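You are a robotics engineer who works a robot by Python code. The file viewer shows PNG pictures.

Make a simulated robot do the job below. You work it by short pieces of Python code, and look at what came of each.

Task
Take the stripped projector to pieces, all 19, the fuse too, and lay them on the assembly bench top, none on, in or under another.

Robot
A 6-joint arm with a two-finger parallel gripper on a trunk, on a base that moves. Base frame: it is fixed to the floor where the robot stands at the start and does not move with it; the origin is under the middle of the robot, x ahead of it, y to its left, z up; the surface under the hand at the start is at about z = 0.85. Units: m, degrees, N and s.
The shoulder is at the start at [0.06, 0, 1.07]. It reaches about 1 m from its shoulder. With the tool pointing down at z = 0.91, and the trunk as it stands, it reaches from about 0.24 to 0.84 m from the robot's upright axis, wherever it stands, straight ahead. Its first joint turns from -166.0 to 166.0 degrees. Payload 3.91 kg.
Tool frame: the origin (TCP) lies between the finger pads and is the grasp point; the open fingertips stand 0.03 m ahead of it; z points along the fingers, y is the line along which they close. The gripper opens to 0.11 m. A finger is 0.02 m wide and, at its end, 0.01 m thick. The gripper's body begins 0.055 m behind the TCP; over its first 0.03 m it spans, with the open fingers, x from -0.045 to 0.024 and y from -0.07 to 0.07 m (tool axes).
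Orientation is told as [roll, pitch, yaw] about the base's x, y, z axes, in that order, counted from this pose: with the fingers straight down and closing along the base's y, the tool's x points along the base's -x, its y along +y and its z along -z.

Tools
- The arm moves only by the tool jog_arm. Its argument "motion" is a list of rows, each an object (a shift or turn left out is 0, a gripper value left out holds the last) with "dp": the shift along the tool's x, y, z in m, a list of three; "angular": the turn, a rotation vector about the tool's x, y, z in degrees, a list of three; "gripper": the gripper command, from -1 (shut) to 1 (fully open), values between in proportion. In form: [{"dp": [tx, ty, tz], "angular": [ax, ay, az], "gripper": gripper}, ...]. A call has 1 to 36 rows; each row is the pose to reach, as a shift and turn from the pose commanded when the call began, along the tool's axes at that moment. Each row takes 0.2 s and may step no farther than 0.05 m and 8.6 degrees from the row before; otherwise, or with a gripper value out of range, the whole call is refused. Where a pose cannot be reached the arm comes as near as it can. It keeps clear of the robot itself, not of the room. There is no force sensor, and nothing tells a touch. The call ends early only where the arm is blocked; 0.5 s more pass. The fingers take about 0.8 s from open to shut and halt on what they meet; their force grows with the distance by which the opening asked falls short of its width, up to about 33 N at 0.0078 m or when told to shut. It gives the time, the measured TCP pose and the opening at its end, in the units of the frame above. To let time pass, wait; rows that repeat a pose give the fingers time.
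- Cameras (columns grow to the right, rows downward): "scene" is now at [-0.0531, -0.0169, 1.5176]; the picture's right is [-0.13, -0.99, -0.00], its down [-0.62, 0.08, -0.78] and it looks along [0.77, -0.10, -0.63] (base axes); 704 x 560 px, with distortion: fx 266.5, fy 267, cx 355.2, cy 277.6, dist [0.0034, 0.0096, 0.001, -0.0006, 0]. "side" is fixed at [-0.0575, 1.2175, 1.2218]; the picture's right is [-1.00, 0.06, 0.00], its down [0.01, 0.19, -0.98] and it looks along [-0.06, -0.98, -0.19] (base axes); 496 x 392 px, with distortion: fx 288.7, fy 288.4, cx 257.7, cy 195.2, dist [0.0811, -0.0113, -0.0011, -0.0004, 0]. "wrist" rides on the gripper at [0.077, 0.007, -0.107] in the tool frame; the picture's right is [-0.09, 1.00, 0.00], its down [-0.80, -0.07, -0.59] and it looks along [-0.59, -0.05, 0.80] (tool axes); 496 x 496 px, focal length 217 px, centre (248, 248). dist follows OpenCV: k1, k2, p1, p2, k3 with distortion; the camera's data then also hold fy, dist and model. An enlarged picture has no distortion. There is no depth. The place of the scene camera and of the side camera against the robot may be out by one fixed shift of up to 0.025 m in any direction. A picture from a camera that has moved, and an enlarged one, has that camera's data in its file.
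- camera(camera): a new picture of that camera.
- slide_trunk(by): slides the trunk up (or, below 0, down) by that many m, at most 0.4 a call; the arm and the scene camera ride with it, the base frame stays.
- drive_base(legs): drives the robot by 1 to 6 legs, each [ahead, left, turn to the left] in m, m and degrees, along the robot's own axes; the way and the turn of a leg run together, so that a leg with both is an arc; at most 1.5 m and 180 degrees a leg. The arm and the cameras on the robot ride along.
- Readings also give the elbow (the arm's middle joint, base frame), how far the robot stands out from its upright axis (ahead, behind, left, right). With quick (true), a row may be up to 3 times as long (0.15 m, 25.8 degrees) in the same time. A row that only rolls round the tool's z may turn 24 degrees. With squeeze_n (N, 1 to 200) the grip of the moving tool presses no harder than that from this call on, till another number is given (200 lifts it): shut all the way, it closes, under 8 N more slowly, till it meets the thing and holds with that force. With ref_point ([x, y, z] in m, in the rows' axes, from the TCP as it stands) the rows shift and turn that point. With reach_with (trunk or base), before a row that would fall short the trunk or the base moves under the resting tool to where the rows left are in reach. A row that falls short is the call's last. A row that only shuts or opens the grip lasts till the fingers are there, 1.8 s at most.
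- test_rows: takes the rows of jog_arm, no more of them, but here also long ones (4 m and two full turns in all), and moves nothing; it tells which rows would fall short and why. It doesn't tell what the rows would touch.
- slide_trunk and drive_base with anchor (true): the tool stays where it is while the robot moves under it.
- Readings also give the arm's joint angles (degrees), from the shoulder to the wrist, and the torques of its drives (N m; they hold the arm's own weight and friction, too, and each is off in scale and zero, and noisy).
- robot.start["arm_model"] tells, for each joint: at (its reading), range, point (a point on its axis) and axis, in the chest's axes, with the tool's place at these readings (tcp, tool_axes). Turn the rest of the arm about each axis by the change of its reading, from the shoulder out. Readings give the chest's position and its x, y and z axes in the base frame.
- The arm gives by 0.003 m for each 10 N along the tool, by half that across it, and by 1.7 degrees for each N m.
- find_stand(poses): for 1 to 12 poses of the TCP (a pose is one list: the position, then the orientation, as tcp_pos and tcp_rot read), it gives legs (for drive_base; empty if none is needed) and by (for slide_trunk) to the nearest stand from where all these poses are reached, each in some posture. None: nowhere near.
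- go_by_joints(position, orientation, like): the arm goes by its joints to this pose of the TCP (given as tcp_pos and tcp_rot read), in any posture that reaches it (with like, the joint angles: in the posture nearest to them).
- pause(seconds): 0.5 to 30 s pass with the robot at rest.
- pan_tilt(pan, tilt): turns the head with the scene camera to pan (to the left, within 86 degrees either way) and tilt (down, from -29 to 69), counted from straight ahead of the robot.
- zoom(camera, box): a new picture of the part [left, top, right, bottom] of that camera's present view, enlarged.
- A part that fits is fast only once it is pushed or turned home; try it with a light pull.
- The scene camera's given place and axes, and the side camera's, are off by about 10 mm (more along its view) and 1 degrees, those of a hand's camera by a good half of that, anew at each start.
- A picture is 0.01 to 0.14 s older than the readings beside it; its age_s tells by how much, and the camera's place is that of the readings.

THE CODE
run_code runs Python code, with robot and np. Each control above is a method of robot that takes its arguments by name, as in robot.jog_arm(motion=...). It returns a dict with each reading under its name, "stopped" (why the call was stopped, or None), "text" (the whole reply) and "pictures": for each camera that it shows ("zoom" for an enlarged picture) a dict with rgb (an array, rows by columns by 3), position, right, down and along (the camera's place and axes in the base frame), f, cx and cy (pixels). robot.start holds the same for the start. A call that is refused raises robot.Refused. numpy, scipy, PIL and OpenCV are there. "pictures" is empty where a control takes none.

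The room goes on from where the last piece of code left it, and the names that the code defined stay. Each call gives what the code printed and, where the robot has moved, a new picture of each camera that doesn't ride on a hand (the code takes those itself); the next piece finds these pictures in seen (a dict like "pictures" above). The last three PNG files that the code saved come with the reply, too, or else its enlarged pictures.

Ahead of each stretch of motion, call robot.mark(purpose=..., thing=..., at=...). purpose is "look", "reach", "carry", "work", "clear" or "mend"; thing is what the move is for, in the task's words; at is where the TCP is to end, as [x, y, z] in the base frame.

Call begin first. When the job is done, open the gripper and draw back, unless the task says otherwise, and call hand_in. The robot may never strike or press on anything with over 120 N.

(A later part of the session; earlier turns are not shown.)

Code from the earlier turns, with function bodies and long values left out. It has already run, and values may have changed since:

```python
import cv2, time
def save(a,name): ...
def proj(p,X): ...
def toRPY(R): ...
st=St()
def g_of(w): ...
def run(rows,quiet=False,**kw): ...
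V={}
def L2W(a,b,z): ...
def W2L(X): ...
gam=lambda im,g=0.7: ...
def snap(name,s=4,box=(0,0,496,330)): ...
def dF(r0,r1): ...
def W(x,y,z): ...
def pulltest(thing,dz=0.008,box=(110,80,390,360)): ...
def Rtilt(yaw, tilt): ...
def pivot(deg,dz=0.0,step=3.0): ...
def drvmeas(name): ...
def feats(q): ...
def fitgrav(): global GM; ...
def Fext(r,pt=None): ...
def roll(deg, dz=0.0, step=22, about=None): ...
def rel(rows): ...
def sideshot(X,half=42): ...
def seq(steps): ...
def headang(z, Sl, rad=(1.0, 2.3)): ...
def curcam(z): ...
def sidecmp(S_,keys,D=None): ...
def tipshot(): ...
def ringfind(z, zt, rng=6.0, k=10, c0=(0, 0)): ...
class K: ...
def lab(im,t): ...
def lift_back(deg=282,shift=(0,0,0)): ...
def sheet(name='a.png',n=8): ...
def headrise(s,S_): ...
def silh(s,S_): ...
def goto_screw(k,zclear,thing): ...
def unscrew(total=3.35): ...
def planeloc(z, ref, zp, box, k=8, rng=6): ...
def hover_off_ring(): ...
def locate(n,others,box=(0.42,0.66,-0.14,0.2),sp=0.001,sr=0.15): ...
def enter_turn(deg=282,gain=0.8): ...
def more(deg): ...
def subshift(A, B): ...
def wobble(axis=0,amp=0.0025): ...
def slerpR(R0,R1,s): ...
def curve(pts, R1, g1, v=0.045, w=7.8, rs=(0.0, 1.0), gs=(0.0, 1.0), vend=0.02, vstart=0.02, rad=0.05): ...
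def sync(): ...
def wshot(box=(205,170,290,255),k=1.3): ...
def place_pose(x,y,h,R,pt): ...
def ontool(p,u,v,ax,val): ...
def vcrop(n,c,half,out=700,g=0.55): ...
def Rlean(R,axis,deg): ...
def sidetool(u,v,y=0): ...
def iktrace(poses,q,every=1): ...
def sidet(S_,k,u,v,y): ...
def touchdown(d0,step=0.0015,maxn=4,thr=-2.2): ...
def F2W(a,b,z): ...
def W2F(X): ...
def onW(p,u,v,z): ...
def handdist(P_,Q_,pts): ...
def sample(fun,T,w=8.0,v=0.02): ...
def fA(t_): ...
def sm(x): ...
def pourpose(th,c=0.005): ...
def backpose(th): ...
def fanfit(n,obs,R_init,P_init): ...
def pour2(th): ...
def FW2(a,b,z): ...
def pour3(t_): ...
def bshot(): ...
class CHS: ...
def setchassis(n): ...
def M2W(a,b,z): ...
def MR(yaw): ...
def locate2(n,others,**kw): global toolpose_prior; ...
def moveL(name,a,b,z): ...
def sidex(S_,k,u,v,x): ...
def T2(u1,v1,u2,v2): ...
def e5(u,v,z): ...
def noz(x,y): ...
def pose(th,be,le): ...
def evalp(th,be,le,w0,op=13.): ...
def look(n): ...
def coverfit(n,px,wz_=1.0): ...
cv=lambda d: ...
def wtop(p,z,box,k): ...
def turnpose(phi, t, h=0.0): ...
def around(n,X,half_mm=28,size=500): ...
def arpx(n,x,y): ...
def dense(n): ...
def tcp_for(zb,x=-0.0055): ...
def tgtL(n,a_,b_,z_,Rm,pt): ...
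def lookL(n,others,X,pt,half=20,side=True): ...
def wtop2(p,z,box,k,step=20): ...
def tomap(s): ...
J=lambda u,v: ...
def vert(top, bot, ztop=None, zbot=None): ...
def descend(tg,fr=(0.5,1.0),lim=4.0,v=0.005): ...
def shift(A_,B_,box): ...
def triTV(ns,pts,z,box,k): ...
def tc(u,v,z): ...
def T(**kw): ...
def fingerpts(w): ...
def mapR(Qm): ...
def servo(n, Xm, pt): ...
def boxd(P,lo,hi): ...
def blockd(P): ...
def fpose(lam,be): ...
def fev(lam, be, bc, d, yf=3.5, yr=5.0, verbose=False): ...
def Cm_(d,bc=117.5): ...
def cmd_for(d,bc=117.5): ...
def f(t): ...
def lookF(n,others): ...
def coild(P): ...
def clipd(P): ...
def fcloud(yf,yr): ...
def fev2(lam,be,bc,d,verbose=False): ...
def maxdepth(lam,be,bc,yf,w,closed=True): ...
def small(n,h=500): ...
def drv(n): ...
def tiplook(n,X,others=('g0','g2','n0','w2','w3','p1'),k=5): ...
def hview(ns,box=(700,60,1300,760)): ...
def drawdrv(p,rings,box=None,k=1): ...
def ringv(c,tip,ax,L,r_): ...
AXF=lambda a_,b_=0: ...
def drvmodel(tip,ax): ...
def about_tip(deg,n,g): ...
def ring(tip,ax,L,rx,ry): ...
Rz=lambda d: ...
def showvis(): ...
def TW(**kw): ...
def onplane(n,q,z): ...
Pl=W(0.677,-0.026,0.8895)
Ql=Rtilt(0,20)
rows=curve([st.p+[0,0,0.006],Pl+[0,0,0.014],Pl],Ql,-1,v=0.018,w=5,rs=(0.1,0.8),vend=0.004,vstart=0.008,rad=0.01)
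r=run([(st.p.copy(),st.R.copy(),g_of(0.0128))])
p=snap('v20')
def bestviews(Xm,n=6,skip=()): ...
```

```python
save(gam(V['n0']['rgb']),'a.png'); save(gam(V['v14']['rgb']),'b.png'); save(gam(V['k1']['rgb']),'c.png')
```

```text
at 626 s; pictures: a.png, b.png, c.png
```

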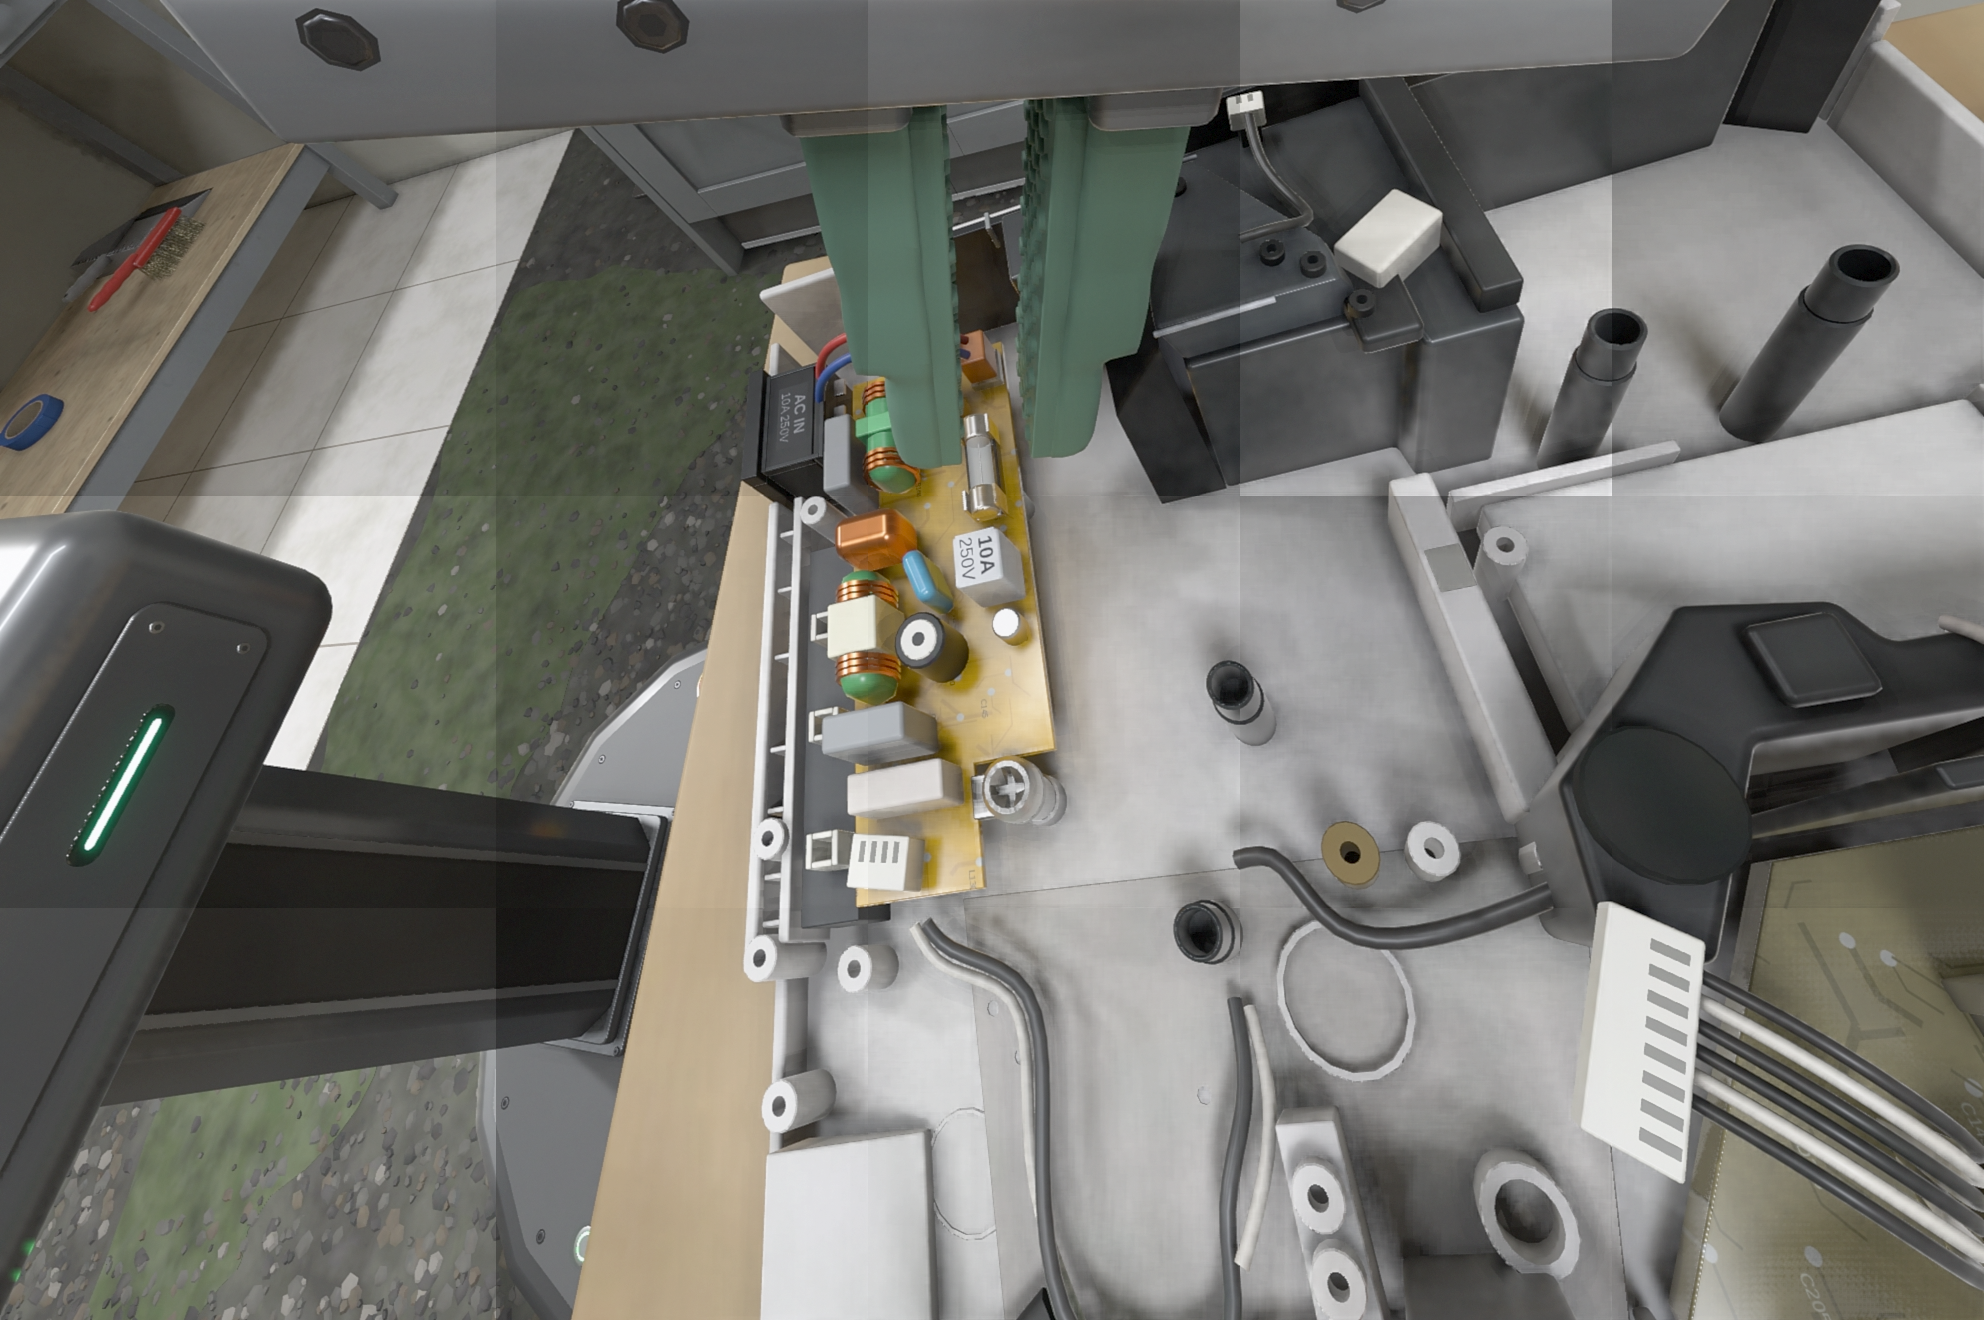

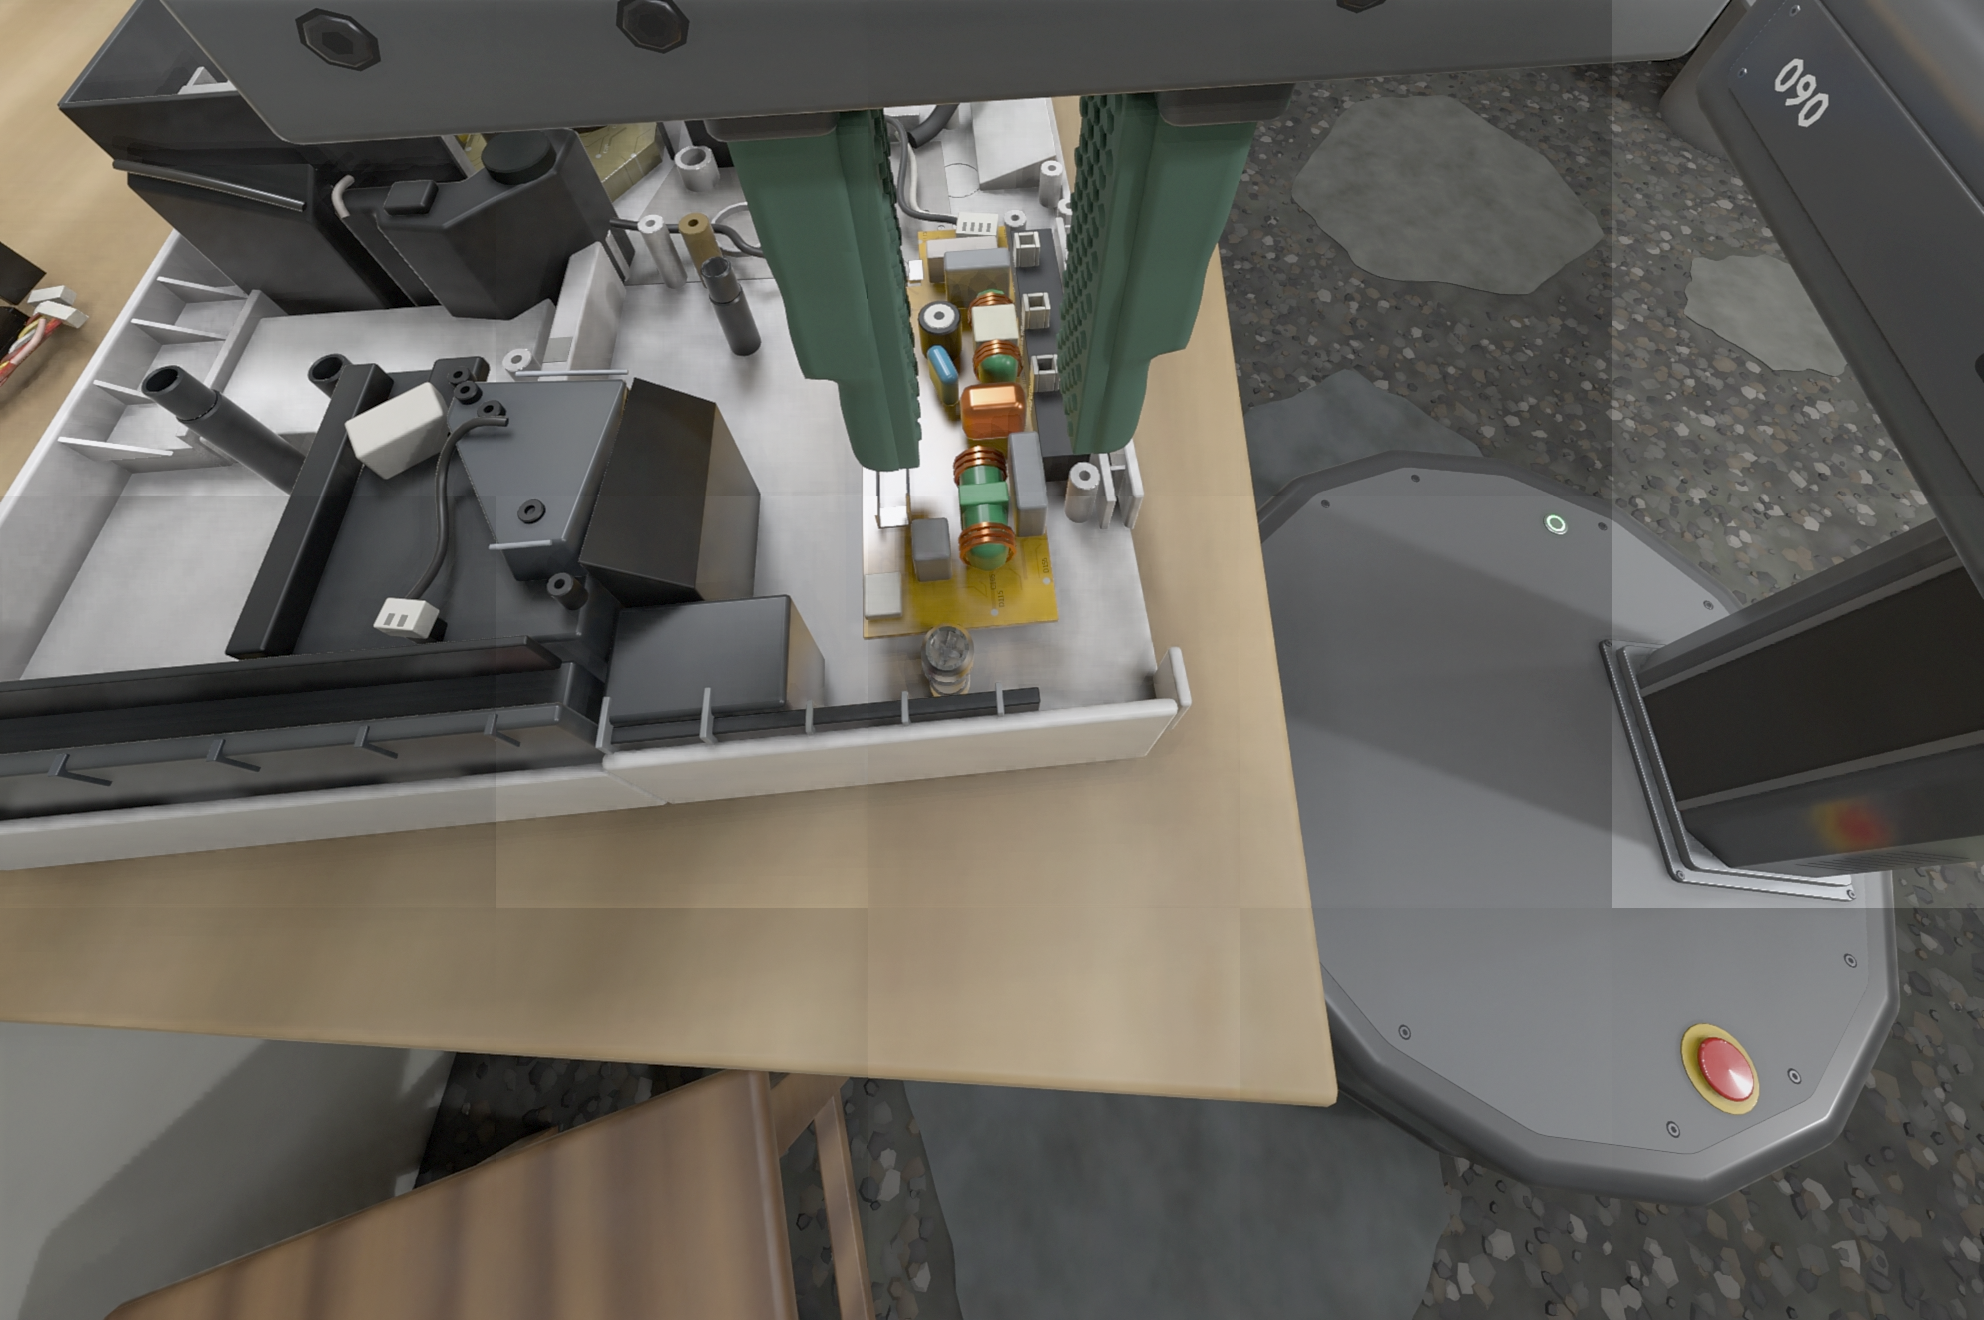

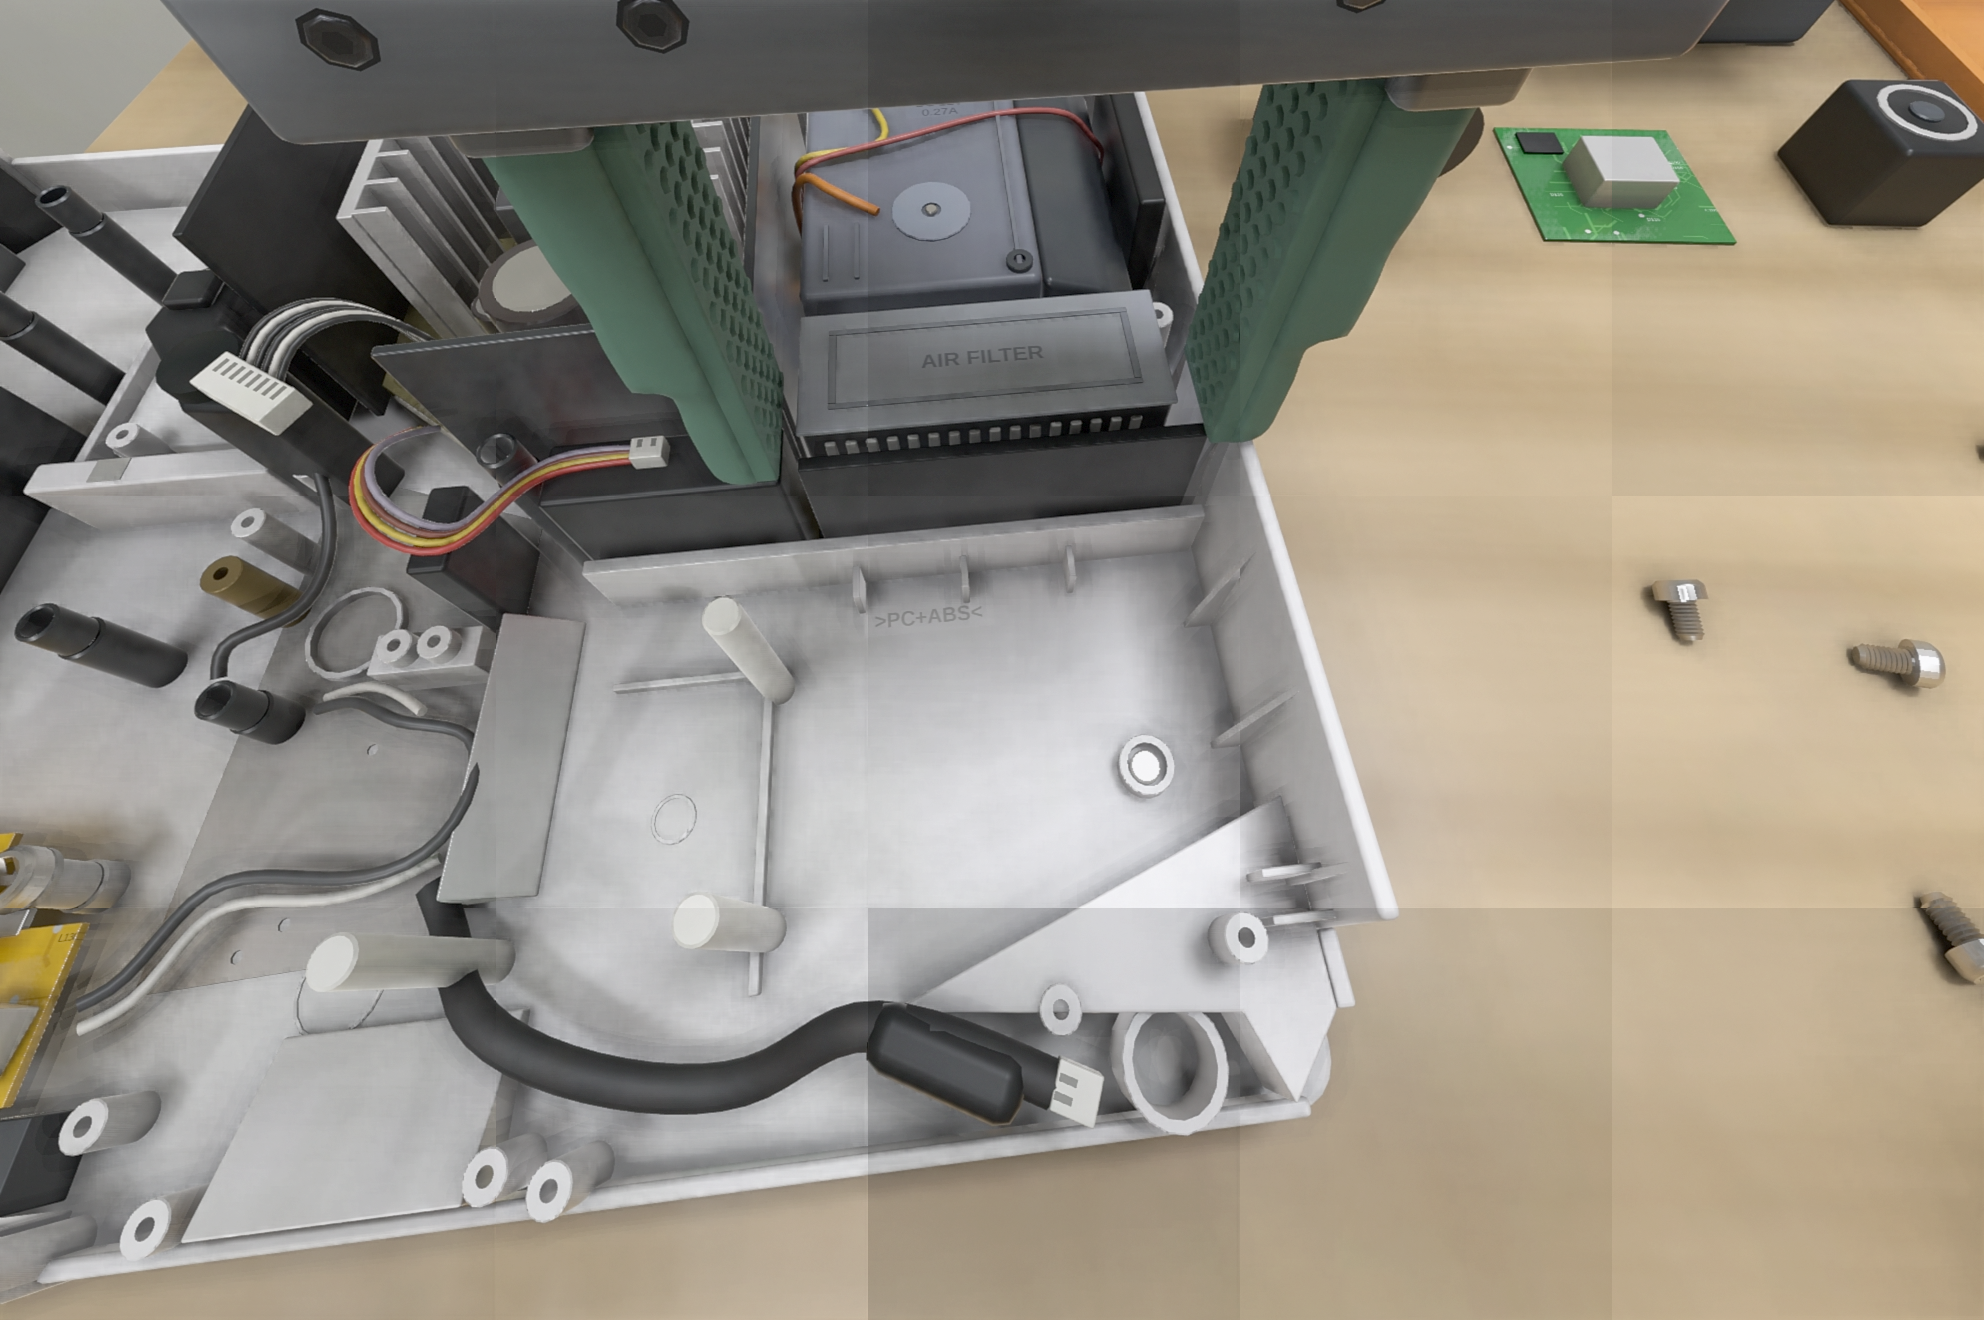

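```python
X=L2W(25,148,902)
ims=[around(n,X,48,650) for n in('v14','u6','u15','u13','j1','u10')]
save(np.vstack([np.hstack(ims[:3]),np.hstack(ims[3:])]),'a.png')
```

```text
at 626 s; pictures: a.png
```

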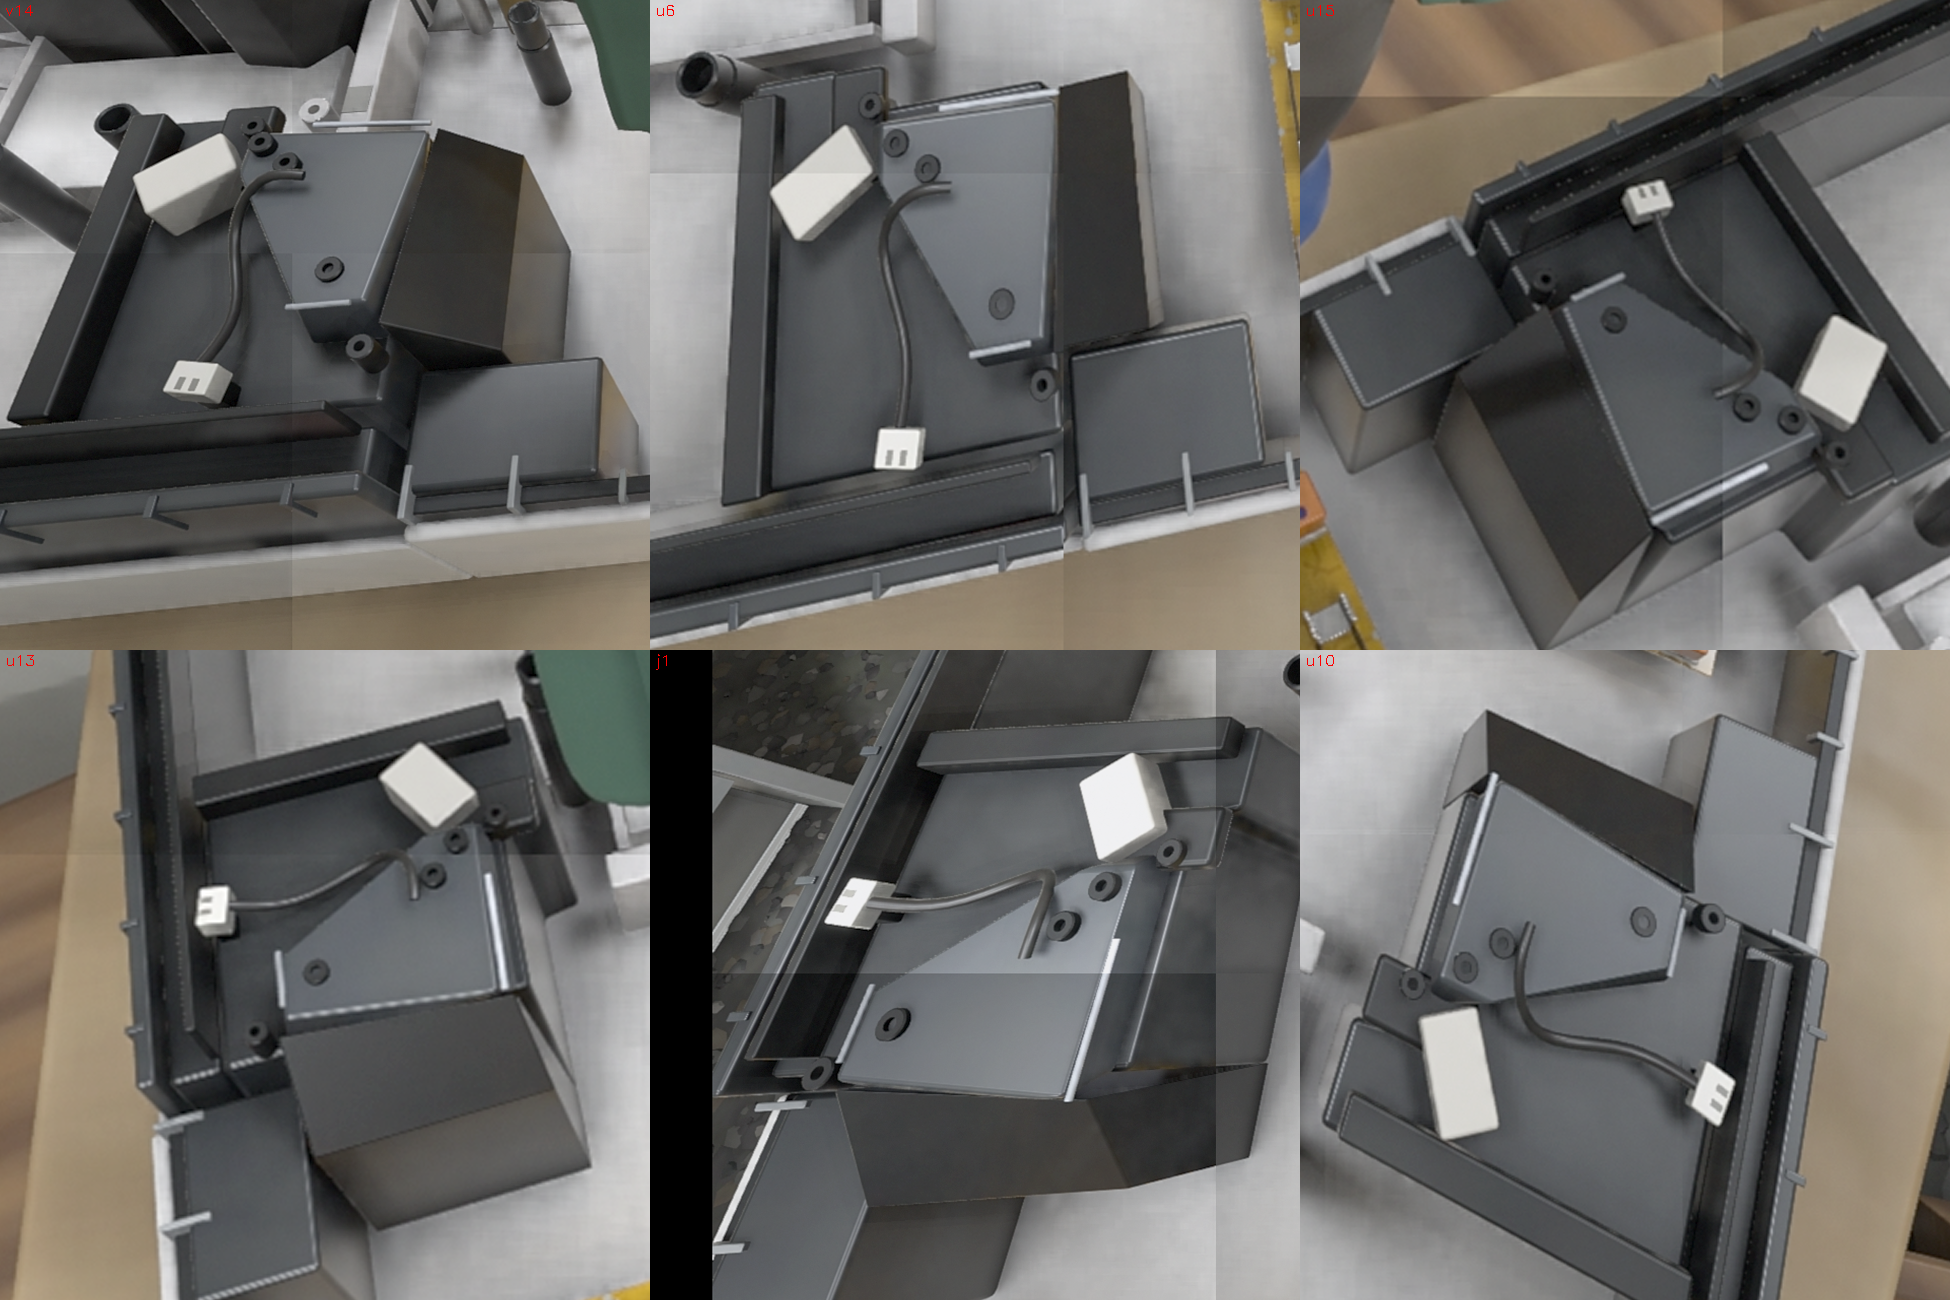

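```python
print('rear right',T(v14=(438,130),u6=(1057,88),u15=(1655,530),u13=(520,993),u10=(1497,773)))
print('rear left',T(v14=(382,322),u6=(1058,345),u15=(1563,305),u13=(285,1037),u10=(1690,892)))
print('front right',T(v14=(523,156),u6=(1128,72),u15=(1577,598),u13=(558,1092),u10=(1487,711)))
print('front left',T(v14=(503,362),u6=(1147,328),u15=(1455,375),u13=(318,1157),u10=(1692,805)))
print('boss',T(v14=(360,346),u6=(1042,384),u15=(1542,280),u13=(255,1030),u10=(1712,918),j1=(815,1072)))
print('box FR',T(v14=(600,360),u6=(1245,322),u15=(1365,407),u13=(317,1266),u10=(1720,716)))
print('louvre outer front',T(v14=(362,480),u6=(1060,535),u15=(1478,192),u13=(145,1085),u10=(1822,962)))
print('fin front',T(v14=(325,402),u6=(1040,462),u15=(1535,215),u13=(190,1028)))
print('mid block front',T(v14=(372,430),u6=(1052,455),u15=(1512,258),u13=(217,1070),u10=(1745,935)))
print('bar left end',T(u6=(725,503),u15=(1770,130),u13=(195,778),j1=(935,732)))
print('plug',T(v14=(188,380),u6=(897,450),u15=(1648,195),u13=(212,907),u10=(1715,1095)))
X=L2W(90,168,900)
ims=[around(n,X,48,650) for n in('u6','u15','u13')]
save(np.hstack(ims),'a.png')
```

```text
rear right (array([  9.8, 120.9, 911.8]), array([0.4, 0.1, 0.6, 1.1, 1.2]))
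rear left (array([ 12.7, 152.2, 912.4]), array([0.8, 0.9, 2.1, 0.2, 0.3]))
front right (array([ -0.2, 118.9, 898.2]), array([0.3, 0.1, 0.4, 0.6, 0.2]))
front left (array([  0.1, 153.1, 896.5]), array([0.7, 0.8, 0.2, 0.5, 0.6]))
boss (array([ 14.2, 156. , 913. ]), array([0.2, 0.1, 0.4, 0.2, 0.2, 0.3]))
box FR (array([-14.4, 154.5, 896.5]), array([0.3, 0.5, 0.1, 0.1, 0.2]))
louvre outer front (array([ 12.9, 172.4, 908.9]), array([0.8, 0.5, 0.6, 0.2, 0.1]))
fin front (array([ 15.6, 163.9, 916.3]), array([0.4, 1. , 1.1, 0.2]))
mid block front (array([ 14.3, 163.8, 903.2]), array([0.5, 0.5, 0.4, 0.3, 1.1]))
bar left end (array([ 57.3, 161.7, 912.4]), array([0.3, 0.3, 0.2, 0.2]))
plug (array([ 33.5, 159.8, 915.8]), array([0.1, 0.2, 0.2, 0.2, 0.1]))
at 626 s; pictures: a.png
```

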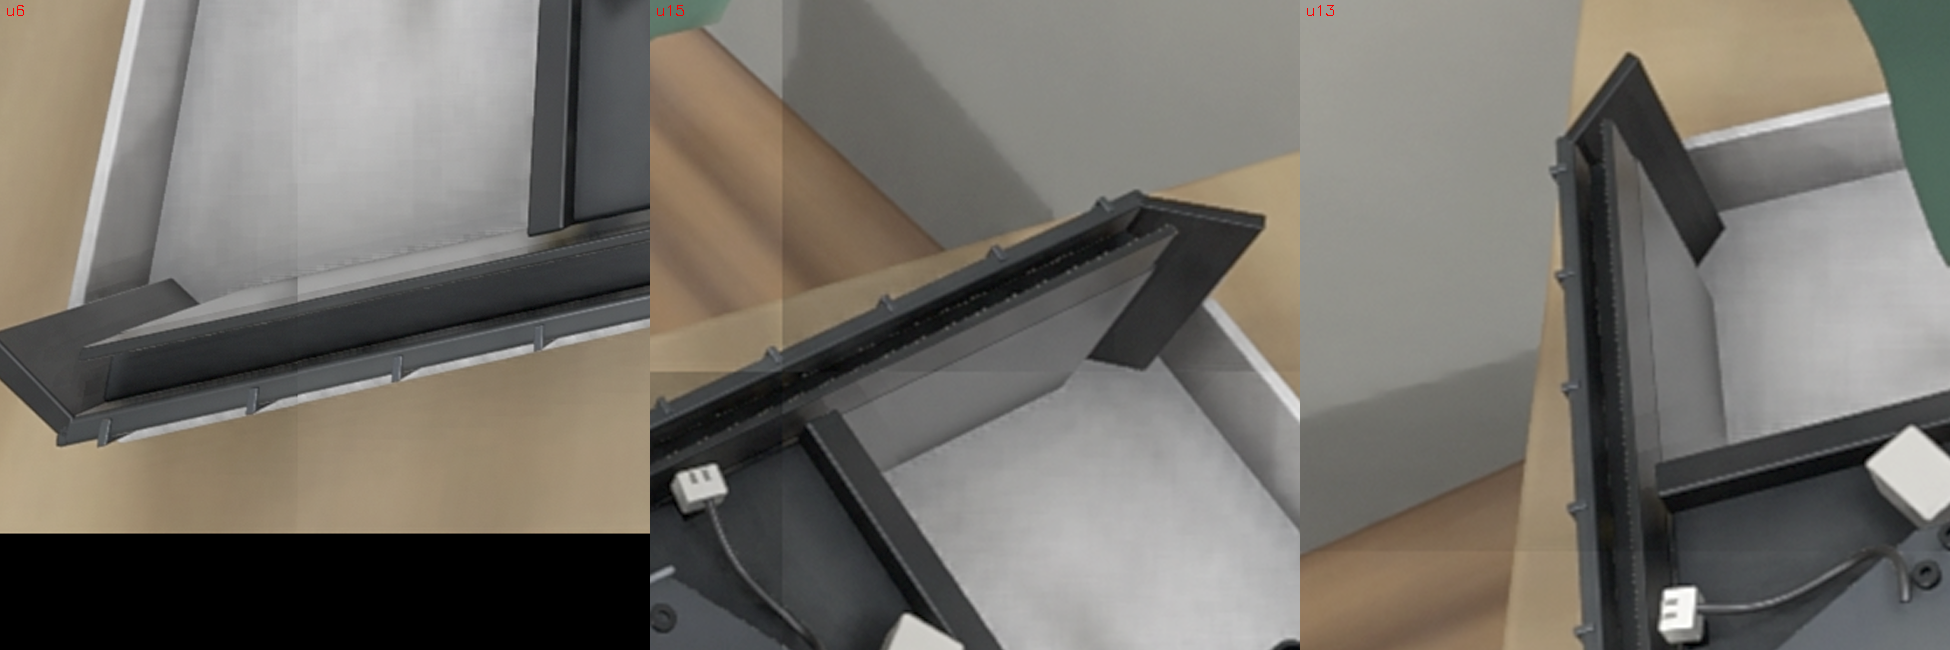

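```python
Ph=M2W(88.0,169.7,956.0)+[-0.002,-0.002,0.0015]; Qh=MR(0)
rows=curve([st.p+[0.004,0,0.03],W(0.675,-0.01,0.985),Ph+[0,0,0.03],Ph],Qh,g_of(0.026),v=0.045,w=7,rs=(0.15,0.8),gs=(0.3,0.7),vend=0.008,vstart=0.012,rad=0.04)
robot.mark(purpose='reach',thing='side louvre',at=[float(x) for x in M2W(88.0,169.7,928.0)])
r=run(rows,squeeze_n=200)
Xl=L2W(88,169.7,909); lookL('v21',['w3','u13','u6','u15','j1','p1','p2','v14'],Xl,(0,0,0.0312),40)
```

```text
t 629.1 L [ 82.7 173.1 956.1] pos [0.554, 0.1841, 0.9561] rot [0.1, -0.1, 11.0] w 0.0253 stop None 
  err mm [ 1.4  2.1 -1.4] J [-27.4, 43.5, 0.0, 82.7, 0.1, 53.6, 16.3] T [1.15, -21.83, 0.67, -5.7, -0.79, -0.11, 0.07]
v21 [25, 10, 65, 58, 28, 11, 6, 64] shift [ 0.3 -0.3  0.2] [ 0.02  0.05 -0.09] tool L [ 87.7 169.6 956.5] [ 0.1  -0.15  9.42] cmd L [ 81.1 171.2 957.5]
target in tool [-0.2  0.  47.5]
at 629 s; pictures: scene, side, b.png, a.png
```

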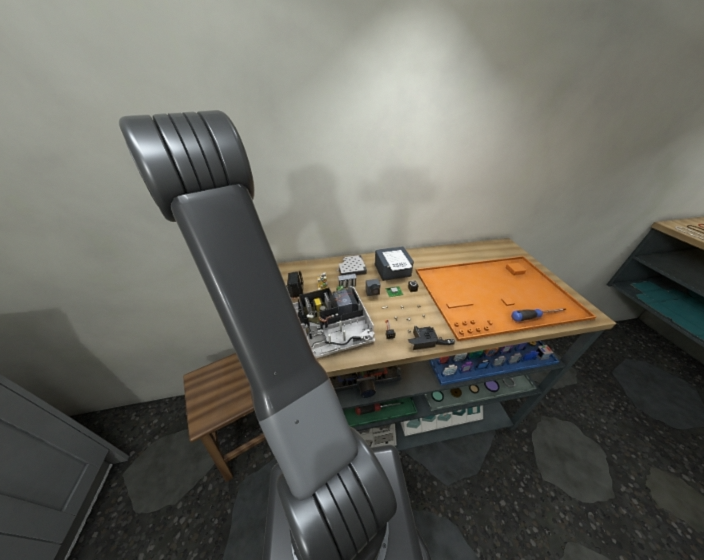

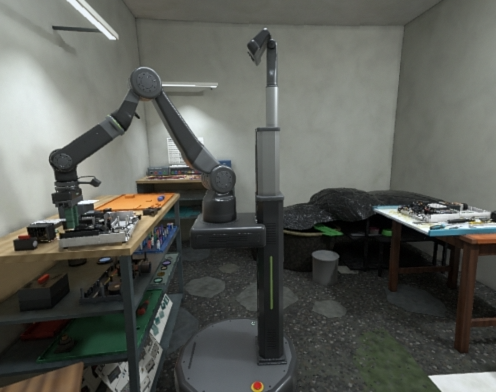

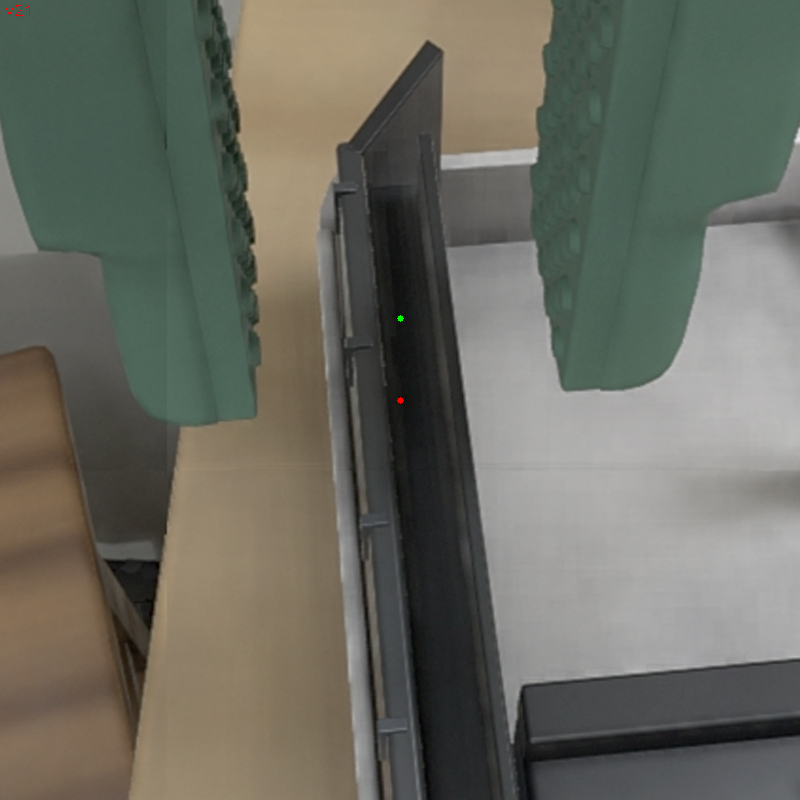

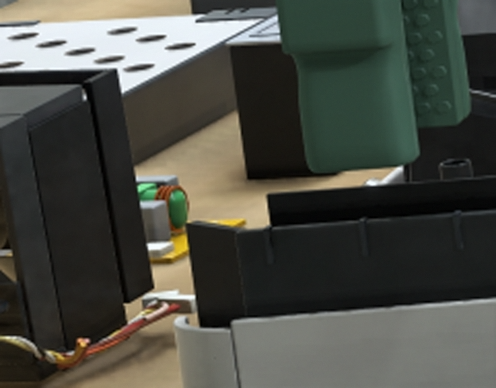

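```python
tg=servo('v21',L2W(88,168.2,899.5),(0,0,0.0312)); print((tg-st.p)*1000)
ok=descend(tg,(0.45,1.0),lim=4,v=0.008); r=st.last
if ok:
    r0=r; r=run([(st.p.copy(),st.R.copy(),-1.0)],squeeze_n=18); print(Fext(r),dF(r0,r))
    s0=sideshot(M2W(70,175,880),24); F=pulltest('side louvre',0.0035); print(Fext(st.last)); s1=sideshot(M2W(70,175,880),24)
    save(cv2.resize(np.hstack([s0['rgb'],s1['rgb']]),None,fx=2,fy=2,interpolation=cv2.INTER_CUBIC),'b.png')
```

```text
[  0.468   -1.3661 -25.7877]
  z 0.9448 Fext [ 0.7 -0.3 -1.6] dF [ 0.4 -0.  -1. ]
  z 0.9301 Fext [0.2 0.2 0.8] dF [-0.3  0.3  1.5]
t 631.9 L [ 82.4 172.1 930.2] pos [0.5538, 0.1831, 0.9302] rot [0.0, 0.0, 11.1] w 0.0102 stop None 
  err mm [ 0.7  2.5 -1.5] J [-27.4, 46.0, 0.0, 83.5, 0.0, 50.4, 16.3] T [0.75, -22.69, 0.77, -5.91, -0.9, -0.09, 0.13]
(array([ 0.3, -0.2,  0.9]), 0.06) [ 0.1 -0.3  0.2]
t 632.4 L [ 81.6 169.6 930. ] pos [0.5534, 0.1805, 0.93] rot [0.1, -0.1, 11.1] w 0.0102 stop None 
  err mm [ 0.3 -0.1 -5.2] J [-27.4, 45.8, 0.0, 83.6, 0.1, 50.4, 16.3] T [1.24, -25.26, 0.32, -7.21, -0.91, 0.29, 0.12]
pull F [-1.7 -0.   6. ]
(array([-1.4, -0.5,  6.8]), 0.05)
at 632 s; pictures: scene, side, a.png, b.png
```

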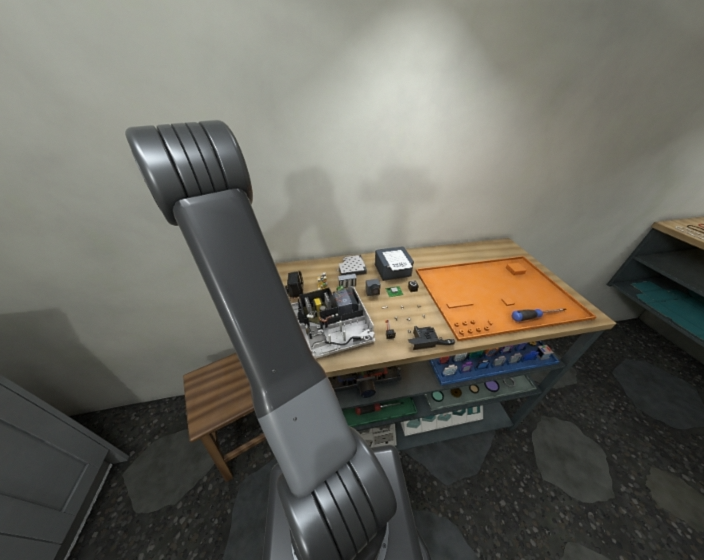

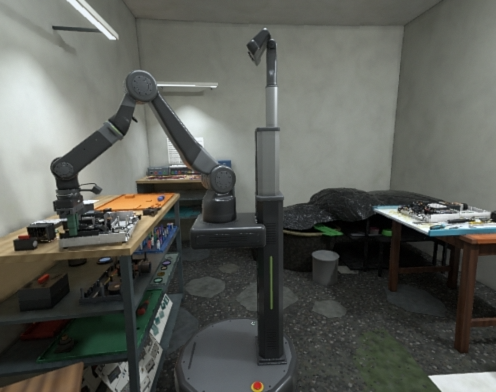

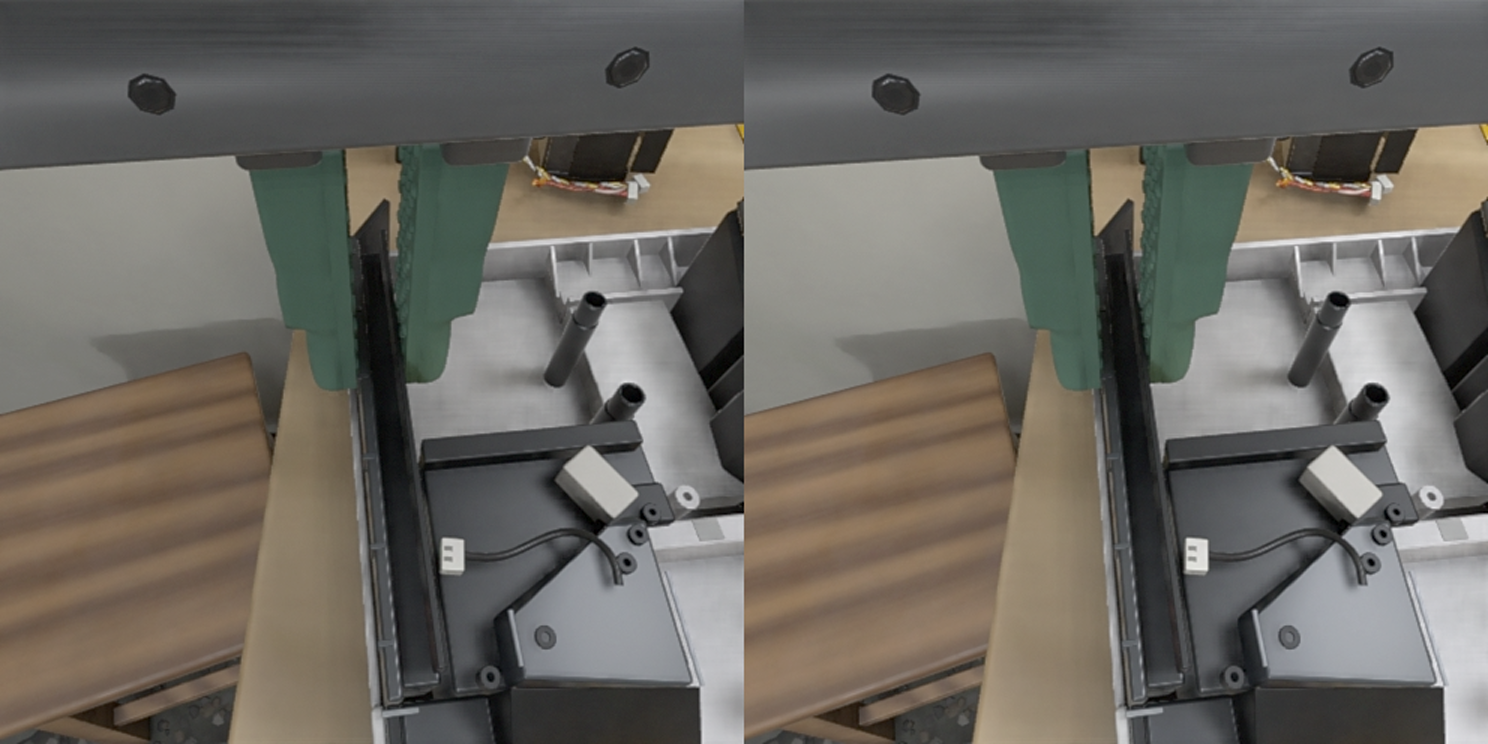

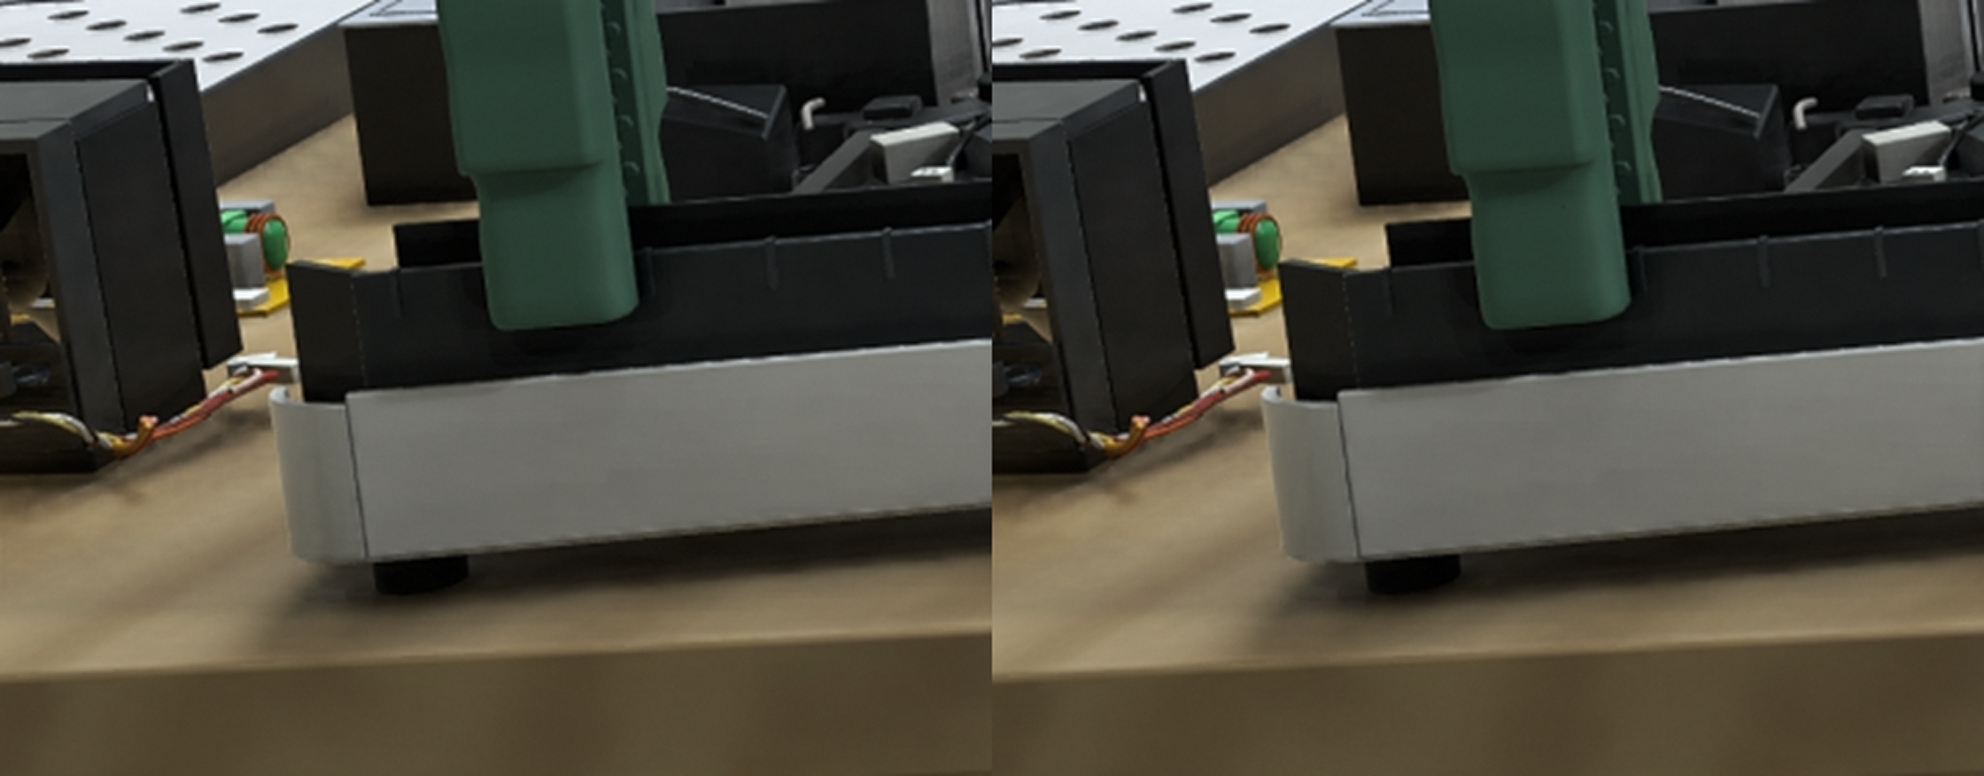

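```python
robot.mark(purpose='clear',thing='side louvre',at=[float(x) for x in st.p+[0,0,0.025]])
P1=st.p+[0,0,-0.0035]; r=run([(P1,st.R.copy(),-1.0),(P1,st.R.copy(),g_of(0.026))],quiet=True)
Ph=M2W(29.5,135.0,958.0)+[-0.002,-0.003,0.0015]; Qh=MR(-90)
rows=curve([st.p+[0,0,0.038],Ph+[0,0,0.008],Ph],Qh,g_of(0.072),v=0.03,w=8,rs=(0.3,0.92),gs=(0.3,0.85),vend=0.008,vstart=0.012,rad=0.012)
print(min(P_[2] for P_,Q_,_ in rows if abs(toRPY(Q_)[2]-10.7)>1))
robot.mark(purpose='reach',thing='lamp housing',at=[float(x) for x in M2W(29.5,135.0,922.0)])
r=run(rows,squeeze_n=200)
Xl=L2W(29.5,135,912); lookL('v22',['u6','u12','u14','v14','v5','v6','u8'],Xl,(0,0,0.0312),60,side=False); setchassis('v22')
```

```text
0.9594999999999997
t 636.6 L [ 24.  136.1 958. ] pos [0.5019, 0.1382, 0.958] rot [-0.1, 0.3, -79.0] w 0.0715 stop None 
  err mm [ 0.3  2.1 -1.5] J [-25.2, 37.4, 0.0, 94.3, 0.4, 48.2, 103.9] T [1.18, -19.12, -0.04, -5.61, -0.72, -0.02, 0.06]
v22 [39, 51, 113, 39, 29, 18, 30] shift [ 0.4 -0.1  0.3] [ 0.04  0.04 -0.05] tool L [ 27.8 133.9 958.4] [ -0.15   0.27 -80.55] cmd L [ 23.3 134.  959.5]
target in tool [ 0.9  1.8 46.4]
chassis turned 1.53 centre moved [-1.5  1.7  0. ]
at 637 s; pictures: scene, side, b.png
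```

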